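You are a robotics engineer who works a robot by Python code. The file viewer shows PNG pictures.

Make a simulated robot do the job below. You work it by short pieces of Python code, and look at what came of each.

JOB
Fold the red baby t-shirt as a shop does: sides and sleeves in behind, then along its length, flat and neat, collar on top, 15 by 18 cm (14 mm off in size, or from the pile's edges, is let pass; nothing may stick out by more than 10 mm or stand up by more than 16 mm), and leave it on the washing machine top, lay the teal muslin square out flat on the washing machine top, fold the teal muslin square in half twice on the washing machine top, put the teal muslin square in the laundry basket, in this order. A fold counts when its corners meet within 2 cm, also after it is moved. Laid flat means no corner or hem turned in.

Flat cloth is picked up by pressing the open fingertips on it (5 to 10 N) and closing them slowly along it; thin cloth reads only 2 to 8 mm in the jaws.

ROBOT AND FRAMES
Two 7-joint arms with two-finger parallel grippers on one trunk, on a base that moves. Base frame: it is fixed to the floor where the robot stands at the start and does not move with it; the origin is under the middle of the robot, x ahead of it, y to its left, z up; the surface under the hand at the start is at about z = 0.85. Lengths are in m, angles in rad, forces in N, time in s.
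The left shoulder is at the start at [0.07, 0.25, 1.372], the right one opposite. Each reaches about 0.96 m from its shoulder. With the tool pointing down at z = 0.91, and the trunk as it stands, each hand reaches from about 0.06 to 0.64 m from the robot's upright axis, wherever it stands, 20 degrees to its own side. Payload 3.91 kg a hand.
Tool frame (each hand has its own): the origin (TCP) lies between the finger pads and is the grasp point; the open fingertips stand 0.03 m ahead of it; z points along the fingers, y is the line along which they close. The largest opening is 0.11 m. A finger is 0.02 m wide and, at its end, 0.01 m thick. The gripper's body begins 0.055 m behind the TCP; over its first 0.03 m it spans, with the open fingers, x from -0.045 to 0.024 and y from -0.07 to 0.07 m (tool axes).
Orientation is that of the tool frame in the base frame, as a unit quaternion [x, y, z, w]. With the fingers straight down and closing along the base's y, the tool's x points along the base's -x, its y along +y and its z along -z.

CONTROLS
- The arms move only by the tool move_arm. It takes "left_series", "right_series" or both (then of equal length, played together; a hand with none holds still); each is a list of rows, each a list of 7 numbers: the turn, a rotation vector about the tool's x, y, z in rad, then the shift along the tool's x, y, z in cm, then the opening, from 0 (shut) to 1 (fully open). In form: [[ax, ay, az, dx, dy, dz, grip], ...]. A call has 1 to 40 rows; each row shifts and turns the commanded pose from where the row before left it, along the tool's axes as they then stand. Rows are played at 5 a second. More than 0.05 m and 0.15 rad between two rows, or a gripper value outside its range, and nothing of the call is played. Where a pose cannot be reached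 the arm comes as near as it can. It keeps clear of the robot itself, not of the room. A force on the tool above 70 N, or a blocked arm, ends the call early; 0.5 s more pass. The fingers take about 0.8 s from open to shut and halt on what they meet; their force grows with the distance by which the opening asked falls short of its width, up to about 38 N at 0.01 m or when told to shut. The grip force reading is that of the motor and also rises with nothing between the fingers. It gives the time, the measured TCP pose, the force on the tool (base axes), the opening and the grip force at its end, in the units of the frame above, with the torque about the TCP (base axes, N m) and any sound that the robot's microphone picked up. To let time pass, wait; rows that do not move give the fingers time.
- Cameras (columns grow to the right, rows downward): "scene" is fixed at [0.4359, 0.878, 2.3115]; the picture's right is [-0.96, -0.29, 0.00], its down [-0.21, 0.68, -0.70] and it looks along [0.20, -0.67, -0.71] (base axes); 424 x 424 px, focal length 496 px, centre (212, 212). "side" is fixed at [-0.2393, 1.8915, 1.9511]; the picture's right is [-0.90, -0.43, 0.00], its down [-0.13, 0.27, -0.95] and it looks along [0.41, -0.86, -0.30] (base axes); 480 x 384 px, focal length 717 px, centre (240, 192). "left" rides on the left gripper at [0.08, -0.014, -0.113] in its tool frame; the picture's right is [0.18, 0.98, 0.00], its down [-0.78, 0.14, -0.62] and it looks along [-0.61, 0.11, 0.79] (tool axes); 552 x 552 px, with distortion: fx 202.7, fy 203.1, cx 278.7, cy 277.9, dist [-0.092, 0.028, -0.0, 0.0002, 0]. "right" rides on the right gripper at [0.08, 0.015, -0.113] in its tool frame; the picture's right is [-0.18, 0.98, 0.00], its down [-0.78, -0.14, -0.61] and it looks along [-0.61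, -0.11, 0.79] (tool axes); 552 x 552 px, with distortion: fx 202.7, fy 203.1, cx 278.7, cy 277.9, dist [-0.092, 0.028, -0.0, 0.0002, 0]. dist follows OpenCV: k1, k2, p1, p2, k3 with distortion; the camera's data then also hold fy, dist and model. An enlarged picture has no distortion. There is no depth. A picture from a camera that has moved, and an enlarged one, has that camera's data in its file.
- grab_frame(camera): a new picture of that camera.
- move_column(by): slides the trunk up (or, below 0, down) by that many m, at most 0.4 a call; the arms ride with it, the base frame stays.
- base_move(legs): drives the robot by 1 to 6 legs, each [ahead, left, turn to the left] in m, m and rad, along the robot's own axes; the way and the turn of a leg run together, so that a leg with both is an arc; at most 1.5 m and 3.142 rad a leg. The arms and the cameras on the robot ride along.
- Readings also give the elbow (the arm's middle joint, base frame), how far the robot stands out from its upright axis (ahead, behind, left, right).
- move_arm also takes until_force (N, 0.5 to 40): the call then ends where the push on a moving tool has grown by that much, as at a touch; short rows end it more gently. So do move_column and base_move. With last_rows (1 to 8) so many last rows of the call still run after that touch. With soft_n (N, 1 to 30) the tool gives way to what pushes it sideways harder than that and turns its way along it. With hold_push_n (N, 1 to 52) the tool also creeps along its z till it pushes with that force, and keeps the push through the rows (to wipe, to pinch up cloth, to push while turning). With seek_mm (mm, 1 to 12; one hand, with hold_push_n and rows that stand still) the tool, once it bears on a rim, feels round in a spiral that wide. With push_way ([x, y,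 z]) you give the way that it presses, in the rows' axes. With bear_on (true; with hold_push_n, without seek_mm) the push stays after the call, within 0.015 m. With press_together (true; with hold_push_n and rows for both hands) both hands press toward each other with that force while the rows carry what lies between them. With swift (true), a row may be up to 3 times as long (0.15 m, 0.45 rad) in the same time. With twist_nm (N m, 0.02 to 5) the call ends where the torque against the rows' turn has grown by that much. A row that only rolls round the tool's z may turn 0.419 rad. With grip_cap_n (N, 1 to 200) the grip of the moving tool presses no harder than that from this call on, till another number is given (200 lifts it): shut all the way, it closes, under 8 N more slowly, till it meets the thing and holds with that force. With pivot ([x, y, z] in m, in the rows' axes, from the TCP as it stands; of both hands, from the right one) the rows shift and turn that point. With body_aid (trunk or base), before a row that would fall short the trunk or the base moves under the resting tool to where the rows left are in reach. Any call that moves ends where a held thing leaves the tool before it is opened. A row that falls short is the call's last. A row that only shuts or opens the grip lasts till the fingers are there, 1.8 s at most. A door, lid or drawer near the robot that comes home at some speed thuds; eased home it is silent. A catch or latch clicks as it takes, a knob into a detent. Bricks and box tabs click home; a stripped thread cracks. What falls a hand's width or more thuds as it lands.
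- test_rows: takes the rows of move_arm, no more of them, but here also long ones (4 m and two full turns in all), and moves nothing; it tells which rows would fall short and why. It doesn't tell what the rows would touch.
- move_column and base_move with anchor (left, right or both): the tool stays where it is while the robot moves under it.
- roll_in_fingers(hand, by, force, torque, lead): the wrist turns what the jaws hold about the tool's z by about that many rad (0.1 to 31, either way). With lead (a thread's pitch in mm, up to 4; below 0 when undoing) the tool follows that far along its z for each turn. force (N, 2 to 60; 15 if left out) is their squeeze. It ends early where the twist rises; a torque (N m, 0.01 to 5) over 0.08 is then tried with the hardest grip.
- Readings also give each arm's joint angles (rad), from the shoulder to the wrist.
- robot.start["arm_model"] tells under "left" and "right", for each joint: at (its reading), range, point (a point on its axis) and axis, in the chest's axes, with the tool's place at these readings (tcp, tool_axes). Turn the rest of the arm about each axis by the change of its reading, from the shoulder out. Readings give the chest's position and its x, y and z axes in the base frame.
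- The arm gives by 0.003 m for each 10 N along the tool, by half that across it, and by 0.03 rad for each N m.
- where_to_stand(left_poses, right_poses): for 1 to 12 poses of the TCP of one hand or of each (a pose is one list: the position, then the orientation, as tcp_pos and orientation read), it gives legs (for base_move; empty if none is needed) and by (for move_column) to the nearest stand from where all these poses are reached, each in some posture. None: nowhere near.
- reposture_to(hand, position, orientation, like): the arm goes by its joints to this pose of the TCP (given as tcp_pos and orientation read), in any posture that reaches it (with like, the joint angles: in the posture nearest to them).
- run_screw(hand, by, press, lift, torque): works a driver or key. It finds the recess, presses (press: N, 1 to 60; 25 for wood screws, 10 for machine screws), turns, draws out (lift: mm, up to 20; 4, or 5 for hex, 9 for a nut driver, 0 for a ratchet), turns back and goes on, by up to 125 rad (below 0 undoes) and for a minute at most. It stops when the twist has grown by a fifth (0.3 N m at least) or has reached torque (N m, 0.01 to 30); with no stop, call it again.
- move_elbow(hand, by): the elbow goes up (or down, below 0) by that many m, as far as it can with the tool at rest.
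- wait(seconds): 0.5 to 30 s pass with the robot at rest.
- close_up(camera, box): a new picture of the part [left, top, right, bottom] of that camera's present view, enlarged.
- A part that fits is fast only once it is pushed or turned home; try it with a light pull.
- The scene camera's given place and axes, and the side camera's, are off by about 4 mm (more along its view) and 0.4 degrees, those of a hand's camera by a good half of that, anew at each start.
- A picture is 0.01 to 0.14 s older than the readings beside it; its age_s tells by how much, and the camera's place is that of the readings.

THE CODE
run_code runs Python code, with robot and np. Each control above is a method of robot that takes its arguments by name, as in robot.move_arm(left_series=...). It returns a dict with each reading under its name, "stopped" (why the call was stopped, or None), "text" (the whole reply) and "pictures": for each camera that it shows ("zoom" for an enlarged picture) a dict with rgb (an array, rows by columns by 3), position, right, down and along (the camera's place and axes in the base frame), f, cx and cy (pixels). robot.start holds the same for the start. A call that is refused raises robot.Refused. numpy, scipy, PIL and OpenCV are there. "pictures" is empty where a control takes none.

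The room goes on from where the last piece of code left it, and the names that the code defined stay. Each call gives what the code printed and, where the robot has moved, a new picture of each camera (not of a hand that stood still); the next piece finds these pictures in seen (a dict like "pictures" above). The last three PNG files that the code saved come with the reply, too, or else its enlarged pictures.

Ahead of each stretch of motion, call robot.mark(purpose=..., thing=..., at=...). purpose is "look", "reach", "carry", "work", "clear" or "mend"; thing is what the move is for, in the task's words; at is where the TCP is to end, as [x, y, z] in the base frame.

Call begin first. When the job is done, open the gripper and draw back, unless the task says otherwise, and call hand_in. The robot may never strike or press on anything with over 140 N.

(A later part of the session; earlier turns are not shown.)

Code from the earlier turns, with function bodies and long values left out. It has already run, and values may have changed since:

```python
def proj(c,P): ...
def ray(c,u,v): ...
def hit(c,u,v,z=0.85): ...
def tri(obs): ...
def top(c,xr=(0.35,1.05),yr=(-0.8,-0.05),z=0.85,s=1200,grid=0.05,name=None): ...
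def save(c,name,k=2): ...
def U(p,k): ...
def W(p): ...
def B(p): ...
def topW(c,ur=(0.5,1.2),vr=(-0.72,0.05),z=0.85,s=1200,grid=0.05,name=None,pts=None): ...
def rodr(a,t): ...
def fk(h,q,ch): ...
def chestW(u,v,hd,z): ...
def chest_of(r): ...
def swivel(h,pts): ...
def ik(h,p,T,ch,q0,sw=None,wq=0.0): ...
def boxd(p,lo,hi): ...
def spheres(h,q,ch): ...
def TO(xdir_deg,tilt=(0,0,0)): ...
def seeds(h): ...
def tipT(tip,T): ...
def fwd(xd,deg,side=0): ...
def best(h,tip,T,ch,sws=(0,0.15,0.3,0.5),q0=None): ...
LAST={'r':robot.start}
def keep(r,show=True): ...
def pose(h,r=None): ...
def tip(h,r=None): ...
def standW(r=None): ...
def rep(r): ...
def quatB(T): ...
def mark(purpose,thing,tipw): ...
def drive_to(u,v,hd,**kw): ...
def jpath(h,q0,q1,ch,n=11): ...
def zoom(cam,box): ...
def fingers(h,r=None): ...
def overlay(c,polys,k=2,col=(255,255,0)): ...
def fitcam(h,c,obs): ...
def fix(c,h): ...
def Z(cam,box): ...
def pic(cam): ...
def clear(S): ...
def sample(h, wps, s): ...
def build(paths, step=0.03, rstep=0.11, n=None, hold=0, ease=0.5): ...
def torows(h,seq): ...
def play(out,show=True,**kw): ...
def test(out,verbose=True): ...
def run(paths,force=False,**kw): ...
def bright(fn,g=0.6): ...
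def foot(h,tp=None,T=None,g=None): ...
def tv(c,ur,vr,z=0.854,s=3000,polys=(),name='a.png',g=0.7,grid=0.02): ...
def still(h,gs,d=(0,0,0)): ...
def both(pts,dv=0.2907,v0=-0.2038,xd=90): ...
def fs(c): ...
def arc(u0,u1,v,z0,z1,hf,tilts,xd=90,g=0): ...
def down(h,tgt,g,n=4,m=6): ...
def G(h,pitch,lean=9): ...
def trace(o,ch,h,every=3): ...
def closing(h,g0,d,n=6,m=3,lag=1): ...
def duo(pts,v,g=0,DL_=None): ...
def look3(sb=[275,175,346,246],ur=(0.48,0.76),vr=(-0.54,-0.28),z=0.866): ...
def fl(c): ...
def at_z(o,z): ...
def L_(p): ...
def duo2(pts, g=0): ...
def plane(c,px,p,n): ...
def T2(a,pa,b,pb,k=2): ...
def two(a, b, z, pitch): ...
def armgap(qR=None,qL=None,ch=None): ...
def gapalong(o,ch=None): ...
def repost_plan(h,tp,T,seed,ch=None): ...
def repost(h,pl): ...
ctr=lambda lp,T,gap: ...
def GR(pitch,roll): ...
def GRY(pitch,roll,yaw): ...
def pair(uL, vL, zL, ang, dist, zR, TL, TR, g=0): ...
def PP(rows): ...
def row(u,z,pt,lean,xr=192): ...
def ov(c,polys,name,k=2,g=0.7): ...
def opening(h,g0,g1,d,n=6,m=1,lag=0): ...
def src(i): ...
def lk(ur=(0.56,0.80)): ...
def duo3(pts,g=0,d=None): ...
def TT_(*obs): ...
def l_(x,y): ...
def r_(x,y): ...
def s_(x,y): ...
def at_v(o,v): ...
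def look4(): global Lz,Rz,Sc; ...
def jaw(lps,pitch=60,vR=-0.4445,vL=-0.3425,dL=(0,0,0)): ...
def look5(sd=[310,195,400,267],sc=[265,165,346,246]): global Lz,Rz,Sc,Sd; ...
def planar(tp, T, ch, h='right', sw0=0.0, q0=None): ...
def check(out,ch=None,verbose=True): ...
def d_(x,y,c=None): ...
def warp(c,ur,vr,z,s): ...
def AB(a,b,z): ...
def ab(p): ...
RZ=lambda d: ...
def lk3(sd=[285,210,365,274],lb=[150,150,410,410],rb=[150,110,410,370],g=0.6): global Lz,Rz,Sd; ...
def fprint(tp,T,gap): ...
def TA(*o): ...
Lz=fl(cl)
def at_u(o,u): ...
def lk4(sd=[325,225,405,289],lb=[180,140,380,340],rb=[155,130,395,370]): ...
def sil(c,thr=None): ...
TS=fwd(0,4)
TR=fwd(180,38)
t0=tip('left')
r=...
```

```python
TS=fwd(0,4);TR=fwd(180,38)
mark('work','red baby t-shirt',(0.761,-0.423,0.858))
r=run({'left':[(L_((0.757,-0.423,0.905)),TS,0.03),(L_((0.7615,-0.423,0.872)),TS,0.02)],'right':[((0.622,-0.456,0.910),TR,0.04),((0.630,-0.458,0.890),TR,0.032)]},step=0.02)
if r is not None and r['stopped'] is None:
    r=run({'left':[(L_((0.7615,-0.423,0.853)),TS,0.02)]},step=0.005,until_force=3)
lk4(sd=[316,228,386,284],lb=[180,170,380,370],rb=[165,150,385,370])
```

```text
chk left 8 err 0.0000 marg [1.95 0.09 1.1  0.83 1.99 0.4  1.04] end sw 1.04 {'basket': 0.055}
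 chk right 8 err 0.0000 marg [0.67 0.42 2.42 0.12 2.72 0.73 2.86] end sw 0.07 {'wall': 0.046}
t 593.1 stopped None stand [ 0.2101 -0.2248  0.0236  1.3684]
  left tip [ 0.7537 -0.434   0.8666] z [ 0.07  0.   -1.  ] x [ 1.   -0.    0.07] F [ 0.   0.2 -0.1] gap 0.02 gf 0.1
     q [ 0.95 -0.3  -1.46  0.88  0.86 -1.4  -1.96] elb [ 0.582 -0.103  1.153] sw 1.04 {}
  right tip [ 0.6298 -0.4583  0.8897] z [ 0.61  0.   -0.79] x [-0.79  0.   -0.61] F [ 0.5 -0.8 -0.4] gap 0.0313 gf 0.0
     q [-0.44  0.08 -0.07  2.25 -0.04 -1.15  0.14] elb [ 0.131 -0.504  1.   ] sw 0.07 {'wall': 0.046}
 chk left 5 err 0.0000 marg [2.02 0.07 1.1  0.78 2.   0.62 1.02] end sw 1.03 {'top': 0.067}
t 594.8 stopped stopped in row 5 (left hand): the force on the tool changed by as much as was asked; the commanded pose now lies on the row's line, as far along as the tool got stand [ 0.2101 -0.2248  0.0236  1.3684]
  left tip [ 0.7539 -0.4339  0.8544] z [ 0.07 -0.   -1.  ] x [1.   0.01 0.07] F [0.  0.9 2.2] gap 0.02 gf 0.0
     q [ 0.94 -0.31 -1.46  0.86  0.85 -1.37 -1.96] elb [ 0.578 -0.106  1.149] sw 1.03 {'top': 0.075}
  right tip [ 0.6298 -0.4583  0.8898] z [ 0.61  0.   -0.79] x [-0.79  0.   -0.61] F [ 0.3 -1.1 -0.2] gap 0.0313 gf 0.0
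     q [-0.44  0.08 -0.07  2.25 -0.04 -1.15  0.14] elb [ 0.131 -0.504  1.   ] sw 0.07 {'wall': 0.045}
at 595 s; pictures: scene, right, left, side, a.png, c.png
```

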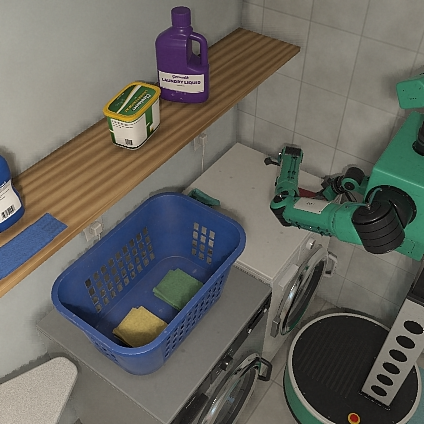

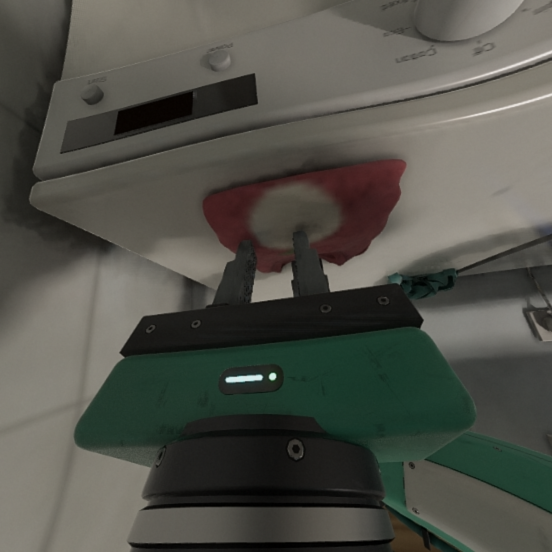

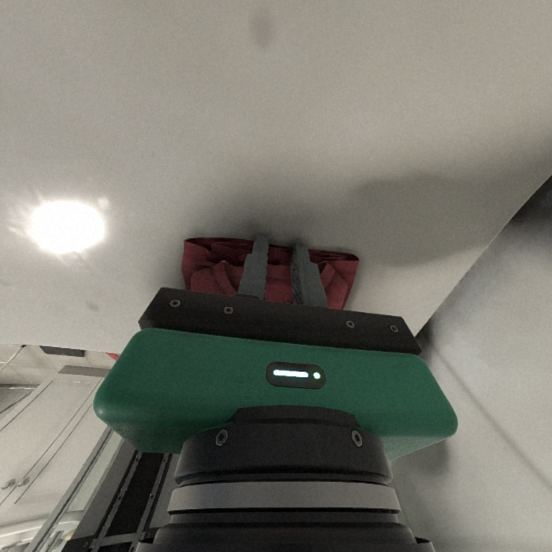

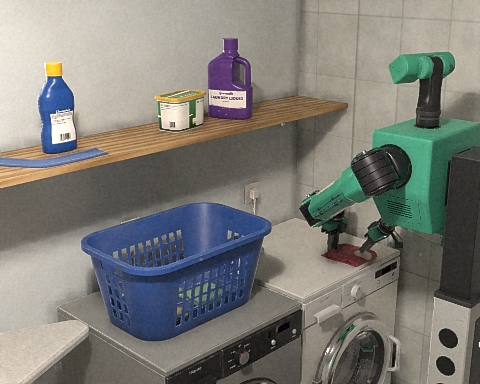

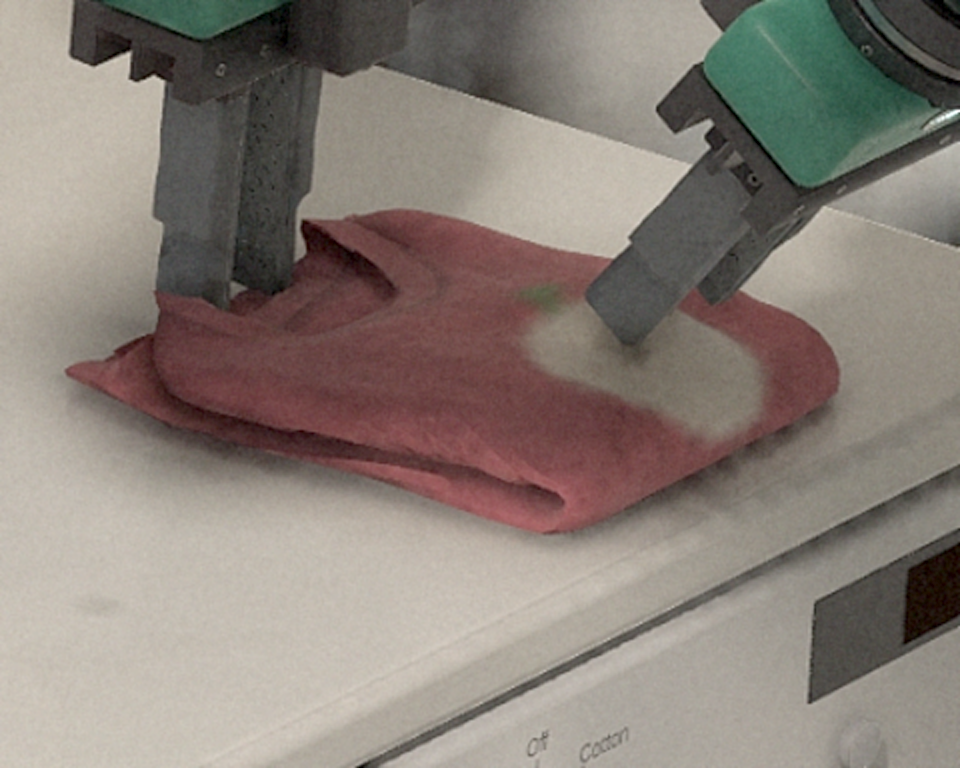

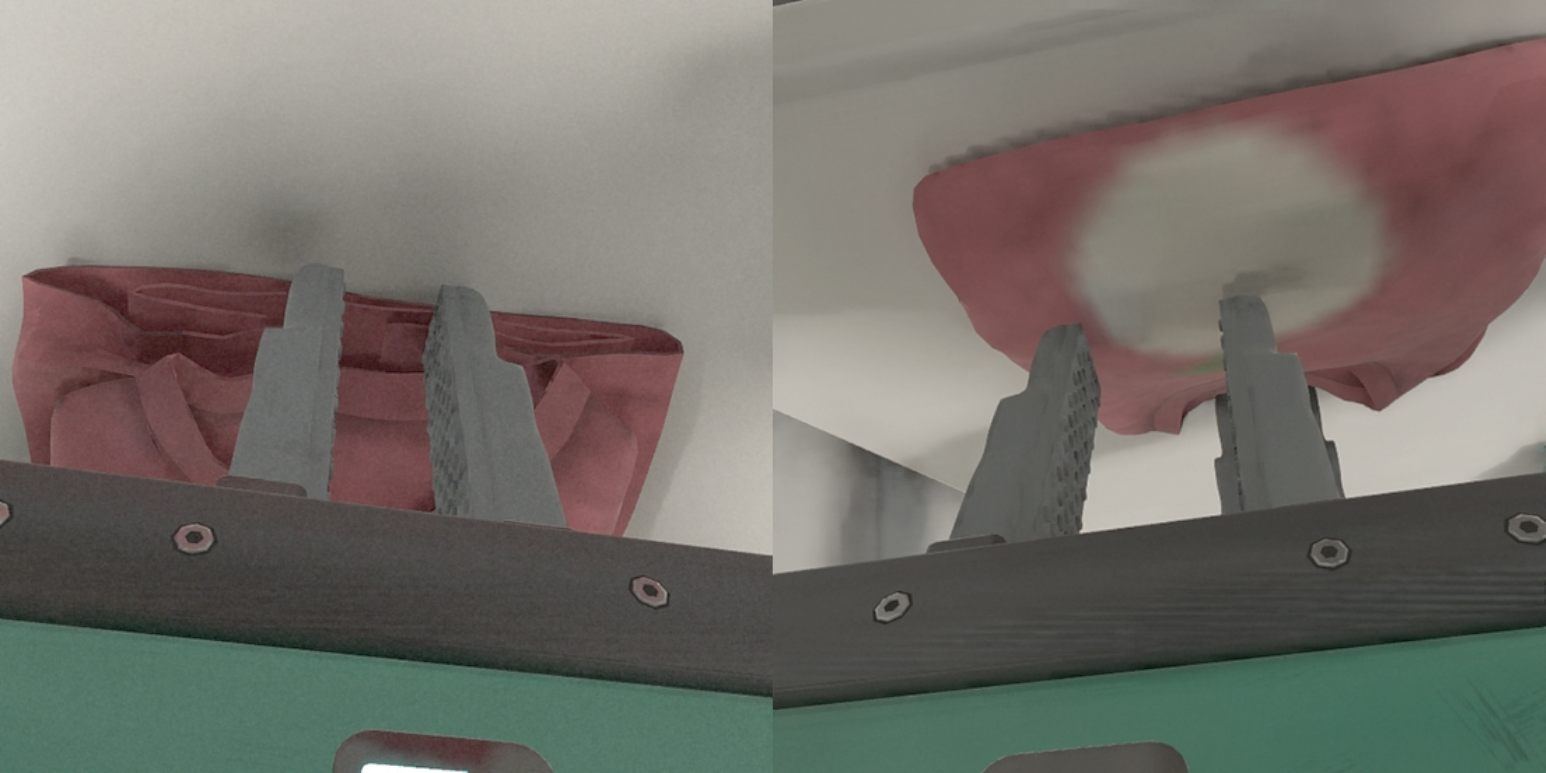

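```python
t0=tip('left')+[0,0,-0.0006]
mark('work','red baby t-shirt',(0.612,-0.463,0.875))
r=run({'left':[(t0,TS,0.02)]*3,'right':[((0.628,-0.463,0.881),TR,0.031),((0.623,-0.463,0.877),TR,0.031),((0.612,-0.463,0.875),TR,0.031)]},step=0.004,hold=2)
lk4(sd=[316,228,386,284],lb=[180,170,380,370],rb=[165,150,385,370])
```

```text
chk left 11 err 0.0000 marg [2.03 0.08 1.11 0.79 2.01 0.64 1.02] end sw 1.03 {}
 chk right 11 err 0.0000 marg [0.65 0.48 2.5  0.27 2.82 0.86 2.86] end sw 0.09 {'wall': 0.042}
t 597.0 stopped None stand [ 0.2101 -0.2248  0.0236  1.3684]
  left tip [ 0.7538 -0.4337  0.8543] z [ 0.07 -0.   -1.  ] x [ 1.   -0.    0.07] F [ 0.5 -0.3  3.1] gap 0.02 gf 0.0
     q [ 0.94 -0.31 -1.46  0.86  0.85 -1.37 -1.97] elb [ 0.579 -0.105  1.149] sw 1.03 {'top': 0.075}
  right tip [ 0.6122 -0.4625  0.8754] z [ 0.61 -0.   -0.79] x [-0.79 -0.   -0.61] F [ 1. -1.  0.] gap 0.0313 gf 0.1
     q [-0.5   0.08 -0.06  2.24 -0.05 -1.08  0.14] elb [ 0.109 -0.507  1.01 ] sw 0.08 {'wall': 0.043}
at 598 s; pictures: scene, right, side, a.png, c.png
```

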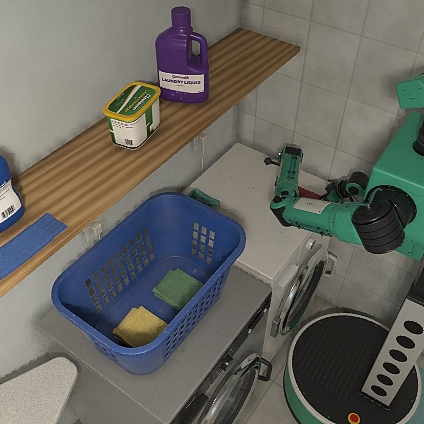

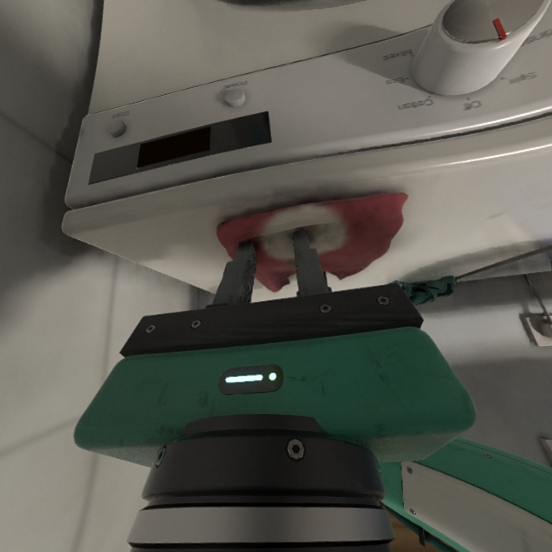

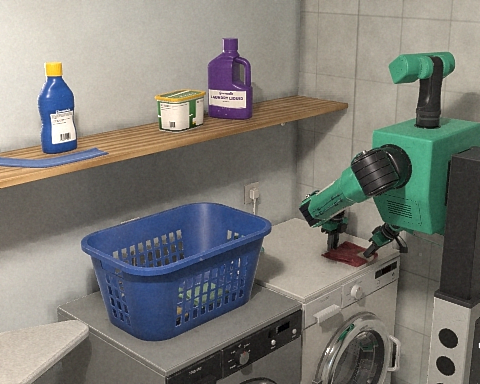

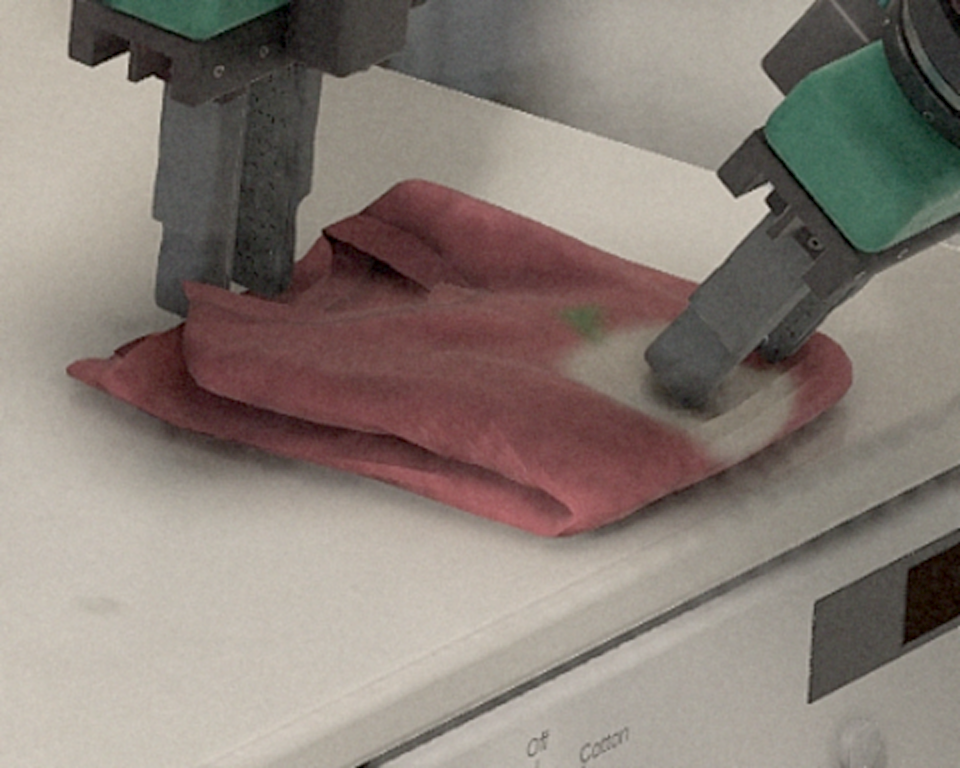

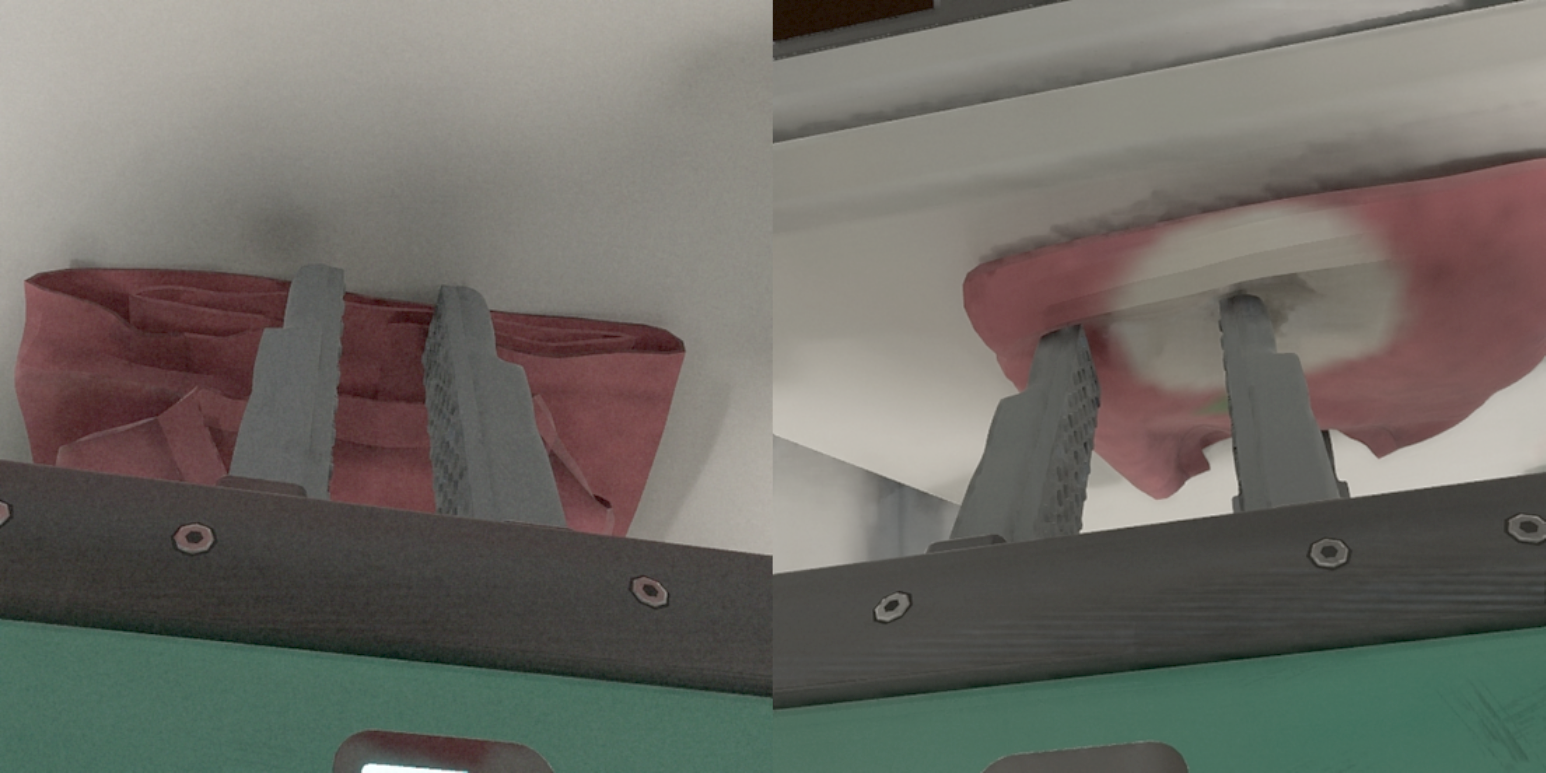

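```python
t0=tip('left')
mark('clear','red baby t-shirt',(0.60,-0.44,0.935))
r=run({'left':[(t0,TS,0.02)]*3,'right':[((0.6165,-0.463,0.8762),TR,0.031),((0.6175,-0.463,0.892),TR,0.031),((0.60,-0.44,0.935),fwd(180,36),0.098)]},step=0.011)
if r is not None and r['stopped'] is None:
    mark('clear','red baby t-shirt',(0.695,-0.421,0.975))
    r=run({'left':[(L_((0.762,-0.423,0.89)),TS,0.02),(L_((0.70,-0.421,0.975)),fwd(0,13),0.106)]},step=0.025)
lk4(sd=[316,228,386,284])
tv(Lz,(0.57,0.79),(-0.53,-0.31),z=0.866,s=4000,name='b.png',g=0.6)
```

```text
chk left 8 err 0.0000 marg [2.03 0.08 1.11 0.8  2.01 0.64 1.03] end sw 1.03 {}
 chk right 8 err 0.0000 marg [0.67 0.44 2.45 0.12 2.76 0.7  2.86] end sw -0.02 {'wall': 0.042}
t 600.7 stopped None stand [ 0.2101 -0.2248  0.0236  1.3684]
  left tip [ 0.7536 -0.4338  0.8542] z [ 0.07  0.   -1.  ] x [1.   0.   0.07] F [0.7 0.2 3.7] gap 0.02 gf 0.2
     q [ 0.94 -0.31 -1.46  0.86  0.85 -1.37 -1.96] elb [ 0.578 -0.106  1.149] sw 1.03 {'top': 0.074}
  right tip [ 0.5991 -0.4404  0.9353] z [ 0.59  0.   -0.81] x [-0.81  0.01 -0.59] F [ 0.2 -0.7 -0.2] gap 0.0983 gf 0.0
     q [-0.48  0.04 -0.12  2.41 -0.1  -1.3   0.14] elb [ 0.117 -0.489  1.005] sw -0.03 {'wall': 0.062}
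 chk left 7 err 0.0000 marg [1.96 0.09 1.09 0.83 2.   0.37 1.04] end sw 1.06 {'basket': 0.054}
t 602.5 stopped None stand [ 0.2101 -0.2248  0.0236  1.3684]
  left tip [ 0.6922 -0.4324  0.9693] z [ 0.23  0.   -0.97] x [0.97 0.   0.23] F [0.  0.5 0.3] gap 0.1061 gf 0.1
     q [ 1.   -0.2  -1.48  1.39  0.75 -1.65 -1.64] elb [ 0.602 -0.063  1.163] sw 1.06 {'basket': 0.053}
  right tip [ 0.5995 -0.441   0.9352] z [ 0.59  0.   -0.81] x [-0.81  0.01 -0.59] F [ 0.4 -0.5 -0.3] gap 0.0983 gf 0.0
     q [-0.48  0.04 -0.12  2.4  -0.1  -1.3   0.14] elb [ 0.117 -0.489  1.005] sw -0.03 {'wall': 0.061}
at 603 s; pictures: scene, right, left, side, a.png, c.png, b.png
```

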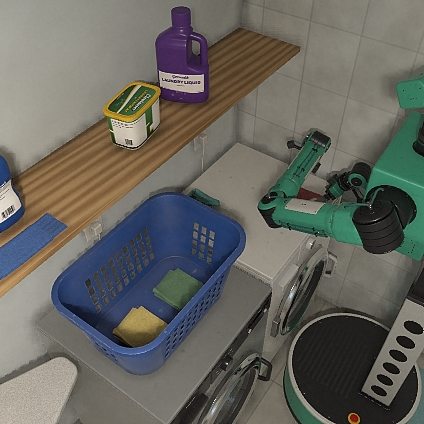

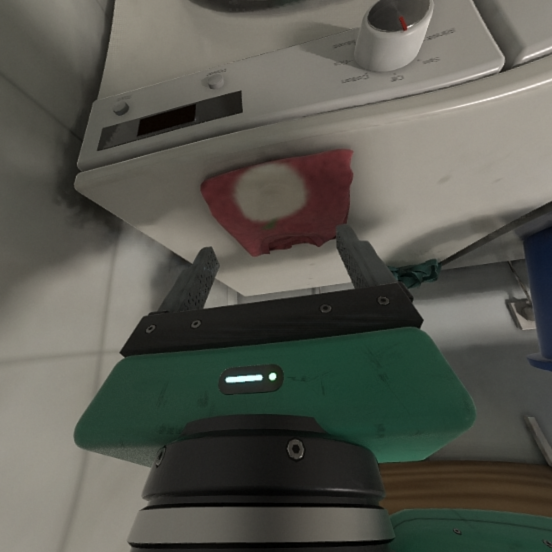

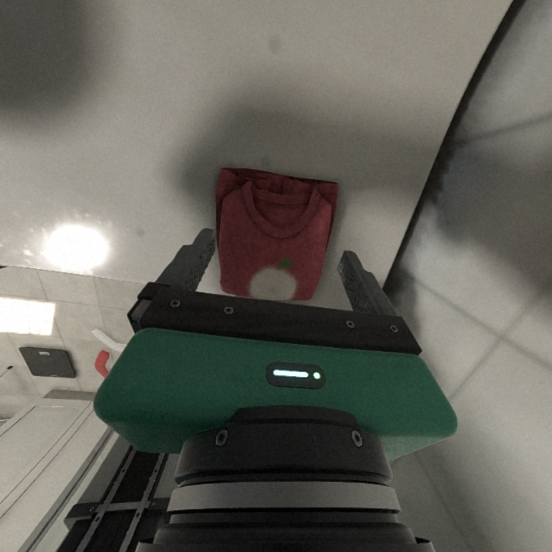

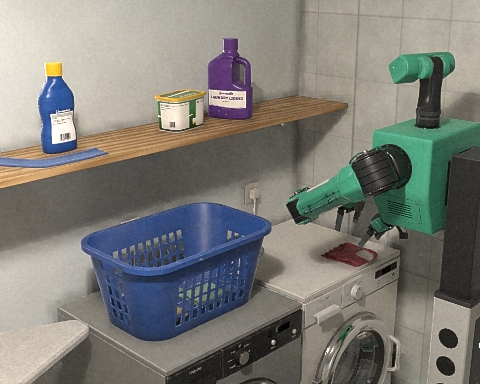

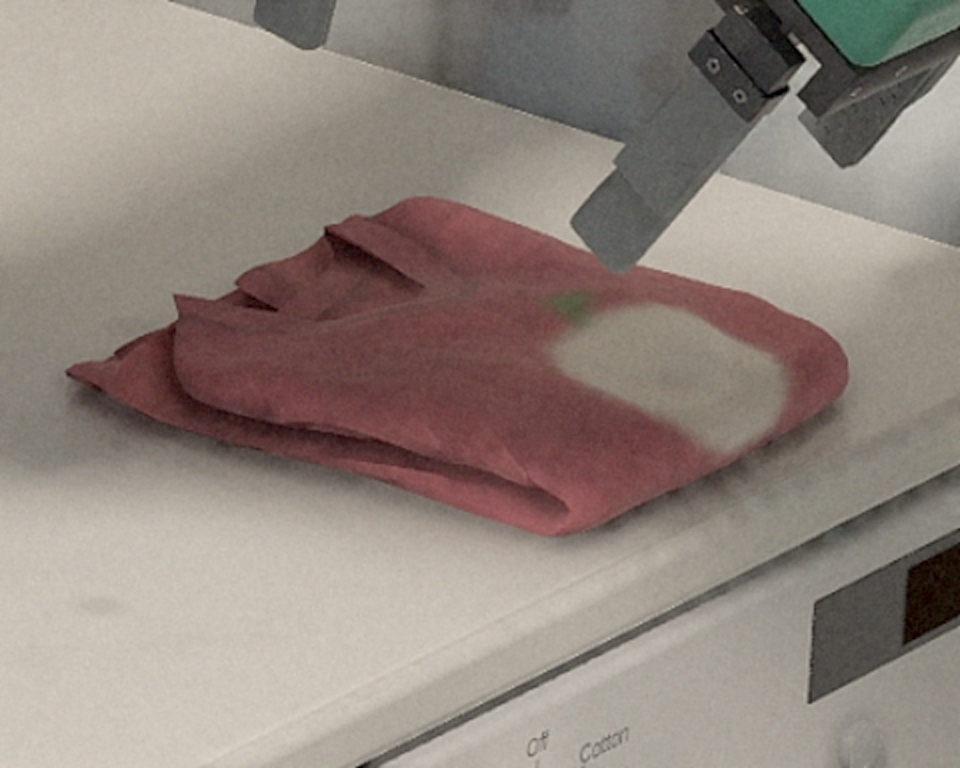

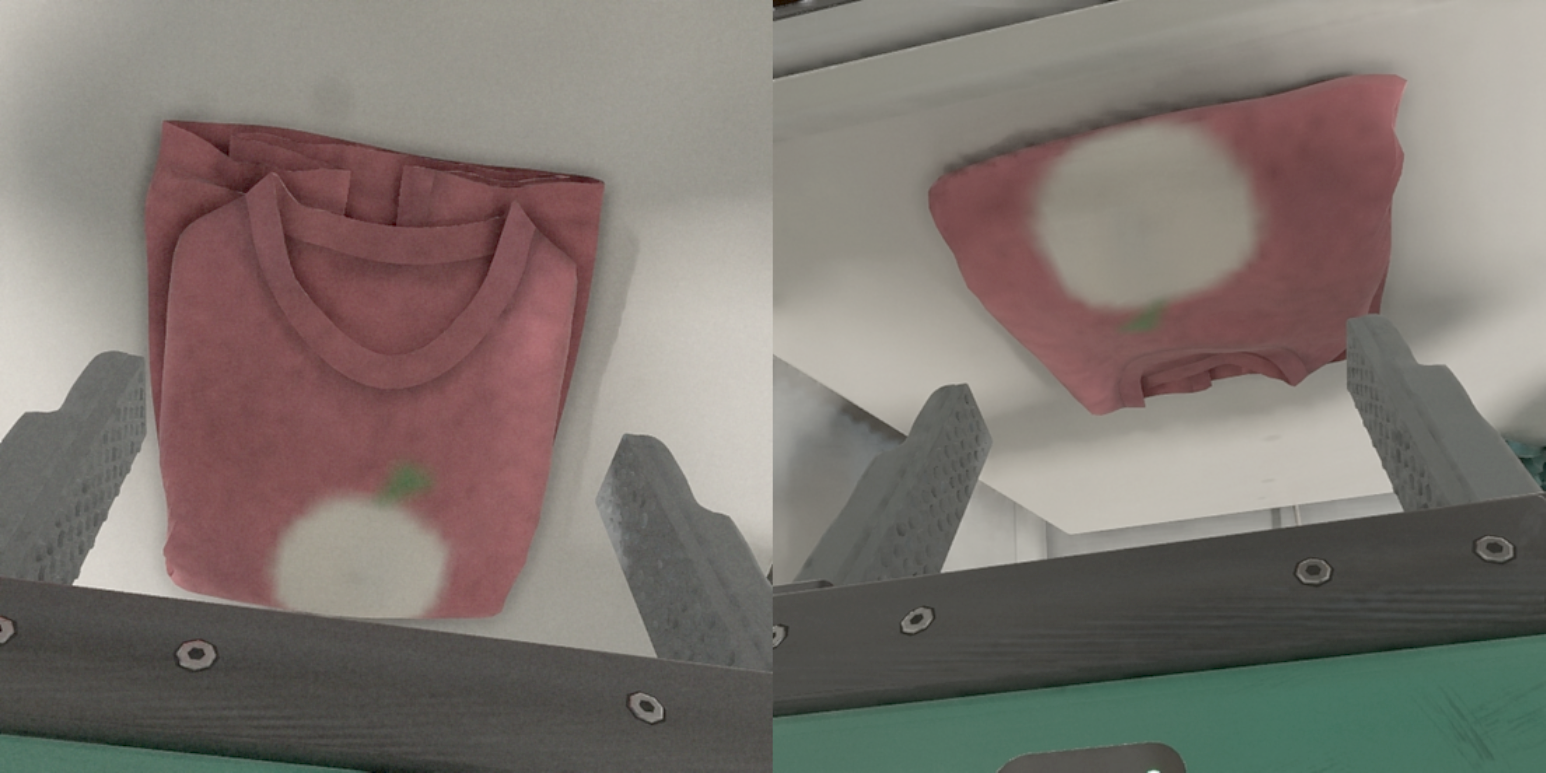

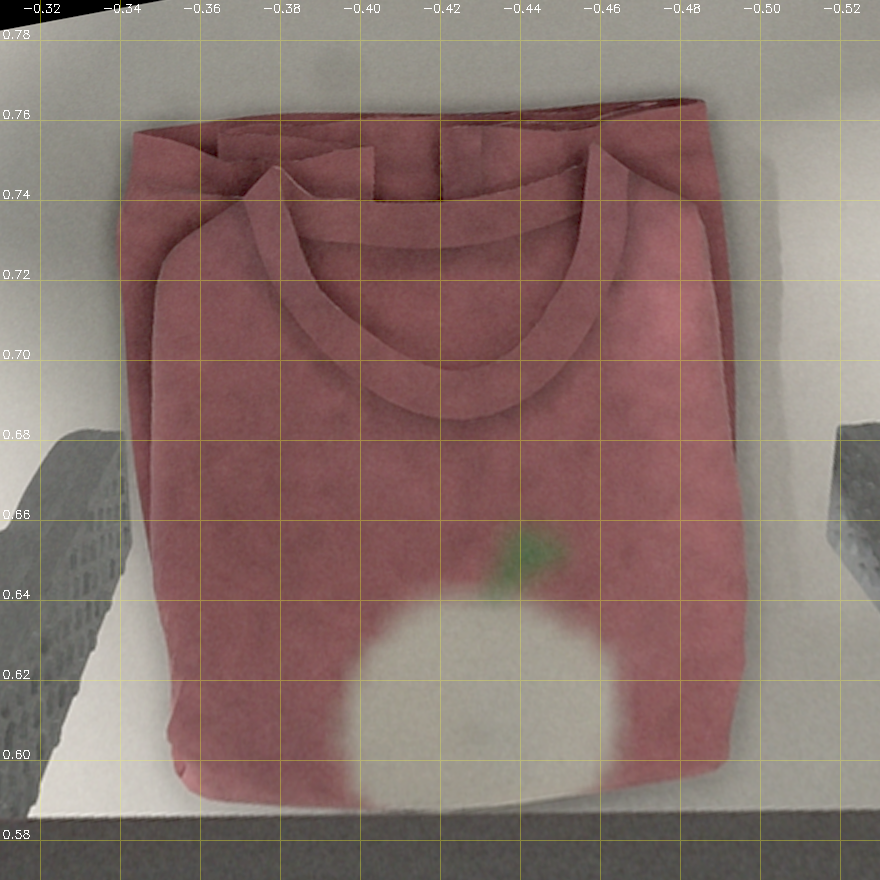

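```python
print('R shoulder',TT_(l_(575,258),d_(412,197)),TT_(l_(575,258),r_(1095,414)),TT_(d_(412,197),r_(1095,414)))
print('tipR',TT_(l_(517,199),d_(325,229)),TT_(l_(517,199),r_(1143,406)))
print('tipL',TT_(l_(274,172),d_(174,294)),TT_(l_(274,172),r_(1296,385)))
print('leaf',TT_(l_(406,483),d_(568,304)),TT_(l_(406,483),r_(1147,320)))
print('L shoulder',TT_(l_(180,235),d_(180,375)))
for px in [(412,197),(470,210),(560,240),(640,265),(750,293),(820,330),(848,370)]: print(px,at_v(d_(*px),-0.490))
cm=zoom('scene',[170,165,240,235]);save(cm,'a.png',2);bright('a.png',0.7)
cm2=Z('right',[385,240,455,310]);save(cm2,'b.png',2);bright('b.png',0.55)
```

```text
R shoulder (array([ 0.7373, -0.4826,  0.8789]), array([4.7, 4.7])) (array([ 0.7401, -0.4866,  0.8773]), array([6.6, 6.6])) (array([ 0.7392, -0.4927,  0.8778]), array([1.4, 1.4]))
tipR (array([ 0.7514, -0.4604,  0.8717]), array([4.2, 4.2])) (array([ 0.7544, -0.4638,  0.8716]), array([6., 6.]))
tipL (array([ 0.7457, -0.3822,  0.8762]), array([3.6, 3.6])) (array([ 0.7489, -0.3844,  0.8775]), array([4.2, 4.2]))
leaf (array([ 0.6522, -0.4426,  0.8806]), array([4.5, 4.5])) (array([ 0.6553, -0.4445,  0.8807]), array([5., 5.]))
L shoulder (array([ 0.7213, -0.3534,  0.8668]), array([4.1, 4.1]))
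(412, 197) [ 0.737  -0.49    0.8778]
(470, 210) [ 0.7161 -0.49    0.8795]
(560, 240) [ 0.6838 -0.49    0.8792]
(640, 265) [ 0.6556 -0.49    0.8794]
(750, 293) [ 0.6176 -0.49    0.8816]
(820, 330) [ 0.5934 -0.49    0.8772]
(848, 370) [ 0.5832 -0.49    0.8679]
at 603 s; pictures: a.png, b.png
```

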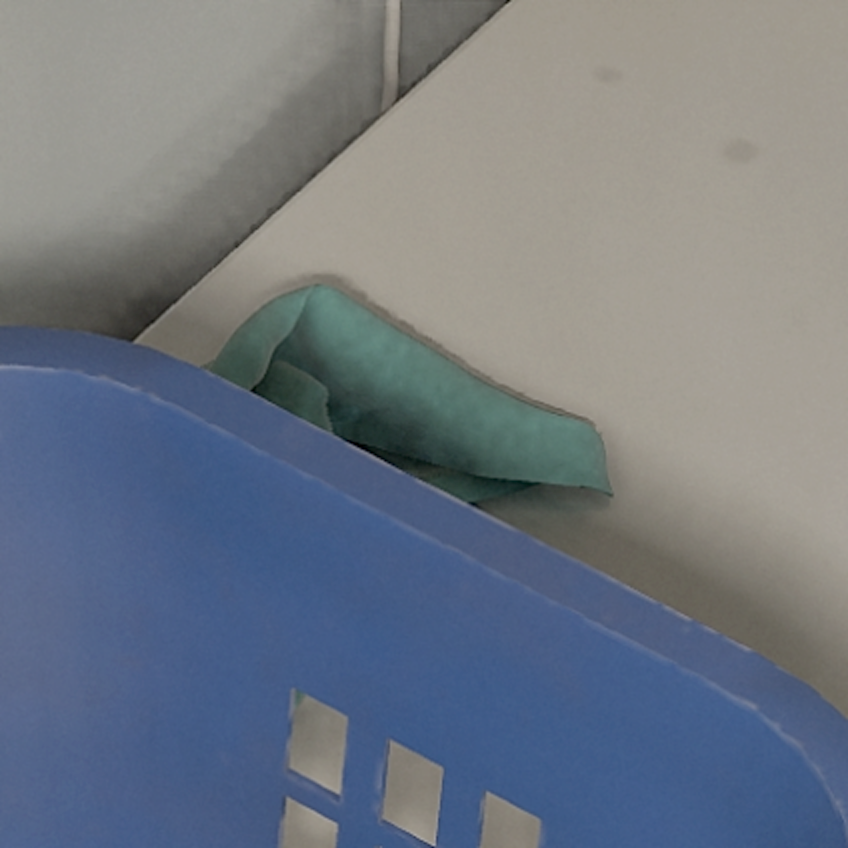

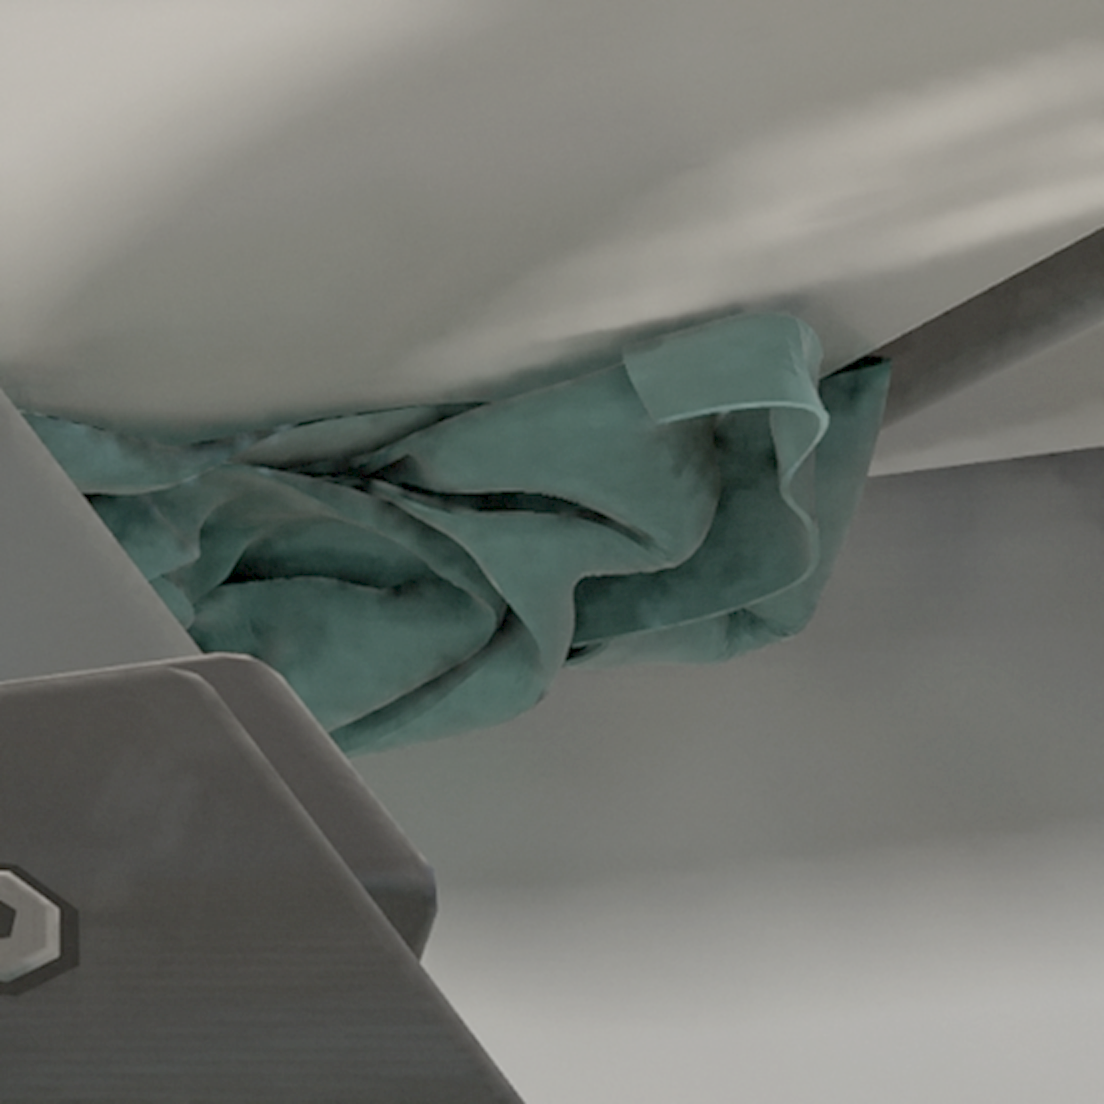

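```python
TP=fwd(180,30)
pl={'left':[(L_((0.665,-0.30,0.985)),fwd(35,16),0.08),(L_((0.60,-0.13,0.975)),G('left',25,10),0.05)],
    'right':[((0.63,-0.43,0.94),fwd(180,34),0.098),((0.681,-0.423,0.905),TP,0.098)]}
o=build(pl,step=0.035,rstep=0.12);print(check(o),test(o))
pl2={'right':[((0.681,-0.423,0.905),TP,0.098),((0.681,-0.423,0.870),TP,0.098),((0.85,-0.478,0.870),TP,0.098),((1.02,-0.533,0.870),TP,0.098)]}
o=build(pl2,step=0.03);print(check(o),test(o));trace(o,chest_of(LAST['r']),'right')
```

```text
 chk left 16 err 0.0000 marg [1.54 0.23 1.1  0.16 2.12 0.19 1.41] end sw 0.80 {'basket': -0.011}
 chk right 16 err 0.0000 marg [0.69 0.4  2.44 0.12 2.75 0.55 2.86] end sw -0.03 {'wall': 0.061}
  test: every row is in reach
False True
 chk right 20 err 0.0000 marg [0.75 0.4  2.44 0.16 2.74 0.57 2.87] end sw 0.11 {'wall': 0.012}
  test: right hand would fall short: row 5, 8, 9, 10, 11, 12, 13, 14, 15, 16, 17, 18, 19, 20 (row 5: the arm would meet the other arm; short by 0.007 m and 0.0 rad; another posture of the arm reaches the last pose; with body_aid the robot looks for a place from which the rows are in reach)
True False
right [ 0.62  -0.436  0.934] [-0.4   0.03 -0.12  2.36 -0.1  -1.35  0.13] e0.000 elb [ 0.15 -0.48  0.99]
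right [ 0.678 -0.424  0.913] [-0.21  0.   -0.12  2.19 -0.1  -1.44  0.13] e0.000 elb [ 0.22 -0.47  0.97]
right [ 0.689 -0.426  0.87 ] [-0.2   0.01 -0.11  2.07 -0.08 -1.34  0.13] e0.000 elb [ 0.22 -0.47  0.97]
right [ 0.778 -0.455  0.87 ] [ 0.02  0.04 -0.06  1.86 -0.   -1.35  0.09] e0.000 elb [ 0.31 -0.49  0.97]
right [ 0.876 -0.486  0.87 ] [ 0.25  0.08 -0.02  1.57  0.06 -1.3   0.04] e0.000 elb [ 0.4  -0.5   0.99]
right [ 0.951 -0.511  0.87 ] [ 0.44  0.11 -0.01  1.3   0.1  -1.22  0.  ] e0.000 elb [ 0.47 -0.51  1.02]
right [ 1.007 -0.529  0.87 ] [ 0.61  0.12 -0.    1.03  0.12 -1.12 -0.04] e0.000 elb [ 0.53 -0.51  1.05]
at 603 s; pictures: scene, side
```

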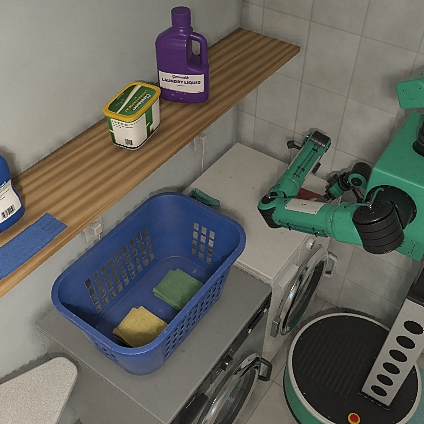

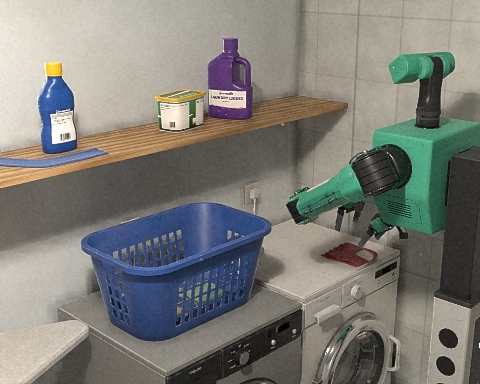

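```python
cands=[
 [(L_((0.655,-0.345,0.99)),fwd(20,28),0.09),(L_((0.605,-0.24,0.985)),fwd(55,33),0.07),(L_((0.60,-0.13,0.975)),G('left',32,8),0.05)],
 [(L_((0.66,-0.345,0.985)),fwd(10,35),0.09),(L_((0.62,-0.24,0.975)),fwd(45,42),0.07),(L_((0.61,-0.14,0.965)),G('left',42,5),0.05)],
 [(L_((0.63,-0.33,0.975)),fwd(30,22),0.09),(L_((0.585,-0.24,0.96)),fwd(65,26),0.07),(L_((0.60,-0.13,0.95)),G('left',26,8),0.05)]]
for c in cands:
    pl={'left':c,'right':[((0.60,-0.44,0.936),fwd(180,36),0.095),((0.635,-0.43,0.935),fwd(180,33),0.09),((0.681,-0.413,0.905),TP,0.085)]}
    o=build(pl,step=0.035,rstep=0.12);print(check(o),test(o));trace(o,chest_of(LAST['r']),'left',4)
```

```text
chk left 17 err 0.0000 marg [1.6  0.23 1.02 0.14 2.15 0.09 1.43] end sw 0.85 {'basket': -0.004}
 chk right 17 err 0.0000 marg [0.68 0.39 2.42 0.11 2.74 0.55 2.86] end sw -0.06 {'wall': 0.06}
  test: every row is in reach
False True
left [ 0.686 -0.422  0.972] [ 0.99 -0.18 -1.48  1.45  0.72 -1.66 -1.58] e0.000 elb [ 0.6  -0.05  1.16]
left [ 0.648 -0.358  0.985] [ 0.92 -0.02 -1.54  1.8   0.45 -1.8  -1.17] e0.000 elb [0.59 0.01 1.13]
left [ 0.603 -0.276  0.982] [ 0.74  0.16 -1.52  2.08  0.21 -1.91 -0.76] e0.000 elb [0.54 0.08 1.08]
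left [ 0.593 -0.197  0.976] [ 0.58  0.41 -1.39  2.28  0.11 -1.8  -0.46] e0.000 elb [0.48 0.17 1.06]
left [ 0.592 -0.141  0.97 ] [ 0.45  0.61 -1.26  2.37  0.11 -1.61 -0.26] e0.000 elb [0.42 0.24 1.07]
 chk left 19 err 0.0000 marg [1.65 0.23 0.92 0.2  2.16 0.15 1.41] end sw 0.86 {'basket': -0.015}
 chk right 19 err 0.0000 marg [0.68 0.39 2.42 0.11 2.74 0.55 2.86] end sw -0.06 {'wall': 0.06}
  test: every row is in reach
False True
left [ 0.686 -0.422  0.972] [ 1.   -0.17 -1.5   1.45  0.71 -1.65 -1.59] e0.000 elb [ 0.6  -0.05  1.16]
left [ 0.654 -0.359  0.98 ] [ 0.96 -0.03 -1.64  1.8   0.38 -1.77 -1.26] e0.000 elb [0.6  0.   1.14]
left [ 0.619 -0.28   0.973] [ 0.82  0.16 -1.65  2.05  0.11 -1.85 -0.87] e0.000 elb [0.56 0.08 1.1 ]
left [ 0.607 -0.211  0.966] [ 0.66  0.37 -1.58  2.21 -0.06 -1.79 -0.53] e0.000 elb [0.5  0.16 1.07]
left [ 0.602 -0.164  0.961] [ 0.54  0.53 -1.47  2.3  -0.13 -1.66 -0.25] e0.000 elb [0.45 0.22 1.06]
 chk left 17 err 0.0000 marg [1.58 0.22 1.08 0.21 2.14 0.1  1.43] end sw 0.85 {'basket': 0.008}
 chk right 17 err 0.0000 marg [0.68 0.39 2.42 0.11 2.74 0.55 2.86] end sw -0.06 {'wall': 0.06}
  test: every row is in reach
False True
left [ 0.684 -0.423  0.969] [ 0.99 -0.18 -1.48  1.44  0.73 -1.66 -1.58] e0.000 elb [ 0.6  -0.05  1.16]
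left [ 0.636 -0.363  0.97 ] [ 0.88 -0.03 -1.49  1.76  0.54 -1.78 -1.16] e0.000 elb [0.58 0.   1.11]
left [ 0.591 -0.296  0.964] [ 0.71  0.12 -1.47  2.01  0.32 -1.89 -0.74] e0.000 elb [0.53 0.06 1.07]
left [ 0.578 -0.219  0.952] [ 0.54  0.33 -1.38  2.2   0.18 -1.83 -0.44] e0.000 elb [0.47 0.15 1.04]
left [ 0.592 -0.141  0.945] [ 0.43  0.6  -1.21  2.31  0.22 -1.58 -0.29] e0.000 elb [0.41 0.24 1.06]
at 603 s; pictures: scene, side
```

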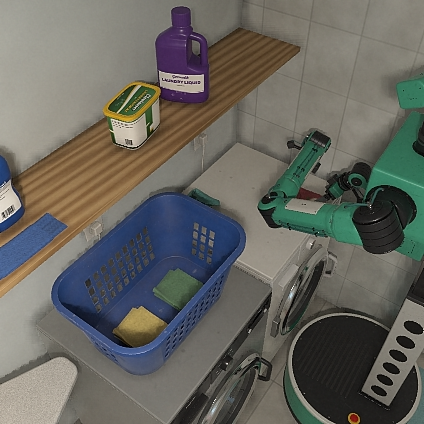

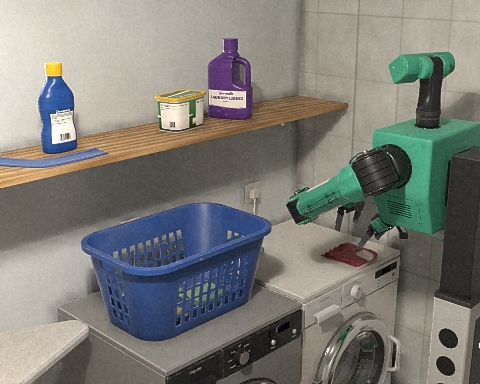

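```python
mark('clear','red baby t-shirt',(0.60,-0.13,0.95))
r=keep(robot.move_elbow(hand='left',by=-0.06))
for c in cands[::2]:
    pl={'left':c,'right':[((0.60,-0.44,0.936),fwd(180,36),0.095),((0.635,-0.43,0.935),fwd(180,33),0.09),((0.681,-0.413,0.905),TP,0.085)]}
    o=build(pl,step=0.035,rstep=0.12);print(check(o),test(o));trace(o,chest_of(LAST['r']),'left',4)
```

```text
t 603.4 stopped None stand [ 0.2101 -0.2248  0.0236  1.3687]
  left tip [ 0.6915 -0.4325  0.9688] z [ 0.22  0.   -0.97] x [0.97 0.   0.22] F [-0.3  0.3  0. ] gap 0.1061 gf 0.2
     q [ 0.81 -0.24 -1.27  1.39  0.5  -1.77 -1.82] elb [ 0.557 -0.078  1.109] sw 0.74 {}
  right tip [ 0.5993 -0.4412  0.9353] z [ 0.59  0.   -0.81] x [-0.81  0.01 -0.59] F [ 0.3 -0.9 -0.1] gap 0.0983 gf 0.0
     q [-0.48  0.04 -0.12  2.4  -0.1  -1.3   0.14] elb [ 0.117 -0.489  1.006] sw -0.03 {'wall': 0.061}
 chk left 17 err 0.0000 marg [1.29 0.19 1.22 0.14 2.4  0.08 1.24] end sw 0.51 {'basket': 0.065}
 chk right 17 err 0.0000 marg [0.68 0.39 2.42 0.11 2.74 0.55 2.86] end sw -0.06 {'wall': 0.06}
  test: every row is in reach
True True
left [ 0.685 -0.422  0.972] [ 0.79 -0.21 -1.28  1.45  0.46 -1.78 -1.76] e0.000 elb [ 0.55 -0.07  1.1 ]
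left [ 0.648 -0.358  0.985] [ 0.68 -0.06 -1.34  1.8   0.2  -1.88 -1.42] e0.000 elb [ 0.53 -0.01  1.06]
left [ 0.603 -0.277  0.982] [ 0.48  0.12 -1.31  2.08 -0.03 -1.93 -1.06] e0.000 elb [0.46 0.06 1.02]
left [ 0.593 -0.197  0.976] [ 0.29  0.32 -1.13  2.28 -0.08 -1.8  -0.77] e0.000 elb [0.39 0.14 1.  ]
left [ 0.592 -0.141  0.97 ] [ 0.13  0.47 -0.94  2.37 -0.01 -1.63 -0.58] e0.000 elb [0.33 0.2  1.01]
 chk left 17 err 0.0000 marg [1.26 0.18 1.28 0.21 2.39 0.06 1.24] end sw 0.49 {}
 chk right 17 err 0.0000 marg [0.68 0.39 2.42 0.11 2.74 0.55 2.86] end sw -0.06 {'wall': 0.06}
  test: every row is in reach
True True
left [ 0.683 -0.423  0.969] [ 0.79 -0.22 -1.27  1.44  0.47 -1.78 -1.76] e0.000 elb [ 0.55 -0.07  1.1 ]
left [ 0.636 -0.363  0.97 ] [ 0.64 -0.08 -1.28  1.76  0.28 -1.89 -1.41] e0.000 elb [ 0.51 -0.02  1.05]
left [ 0.591 -0.296  0.964] [ 0.45  0.06 -1.26  2.01  0.05 -1.95 -1.04] e0.000 elb [0.45 0.04 1.01]
left [ 0.578 -0.219  0.952] [ 0.26  0.24 -1.12  2.2  -0.04 -1.85 -0.76] e0.000 elb [0.38 0.11 0.99]
left [ 0.592 -0.141  0.945] [ 0.11  0.44 -0.88  2.31  0.09 -1.63 -0.62] e0.000 elb [0.32 0.19 1.  ]
at 603 s; pictures: scene, side
```

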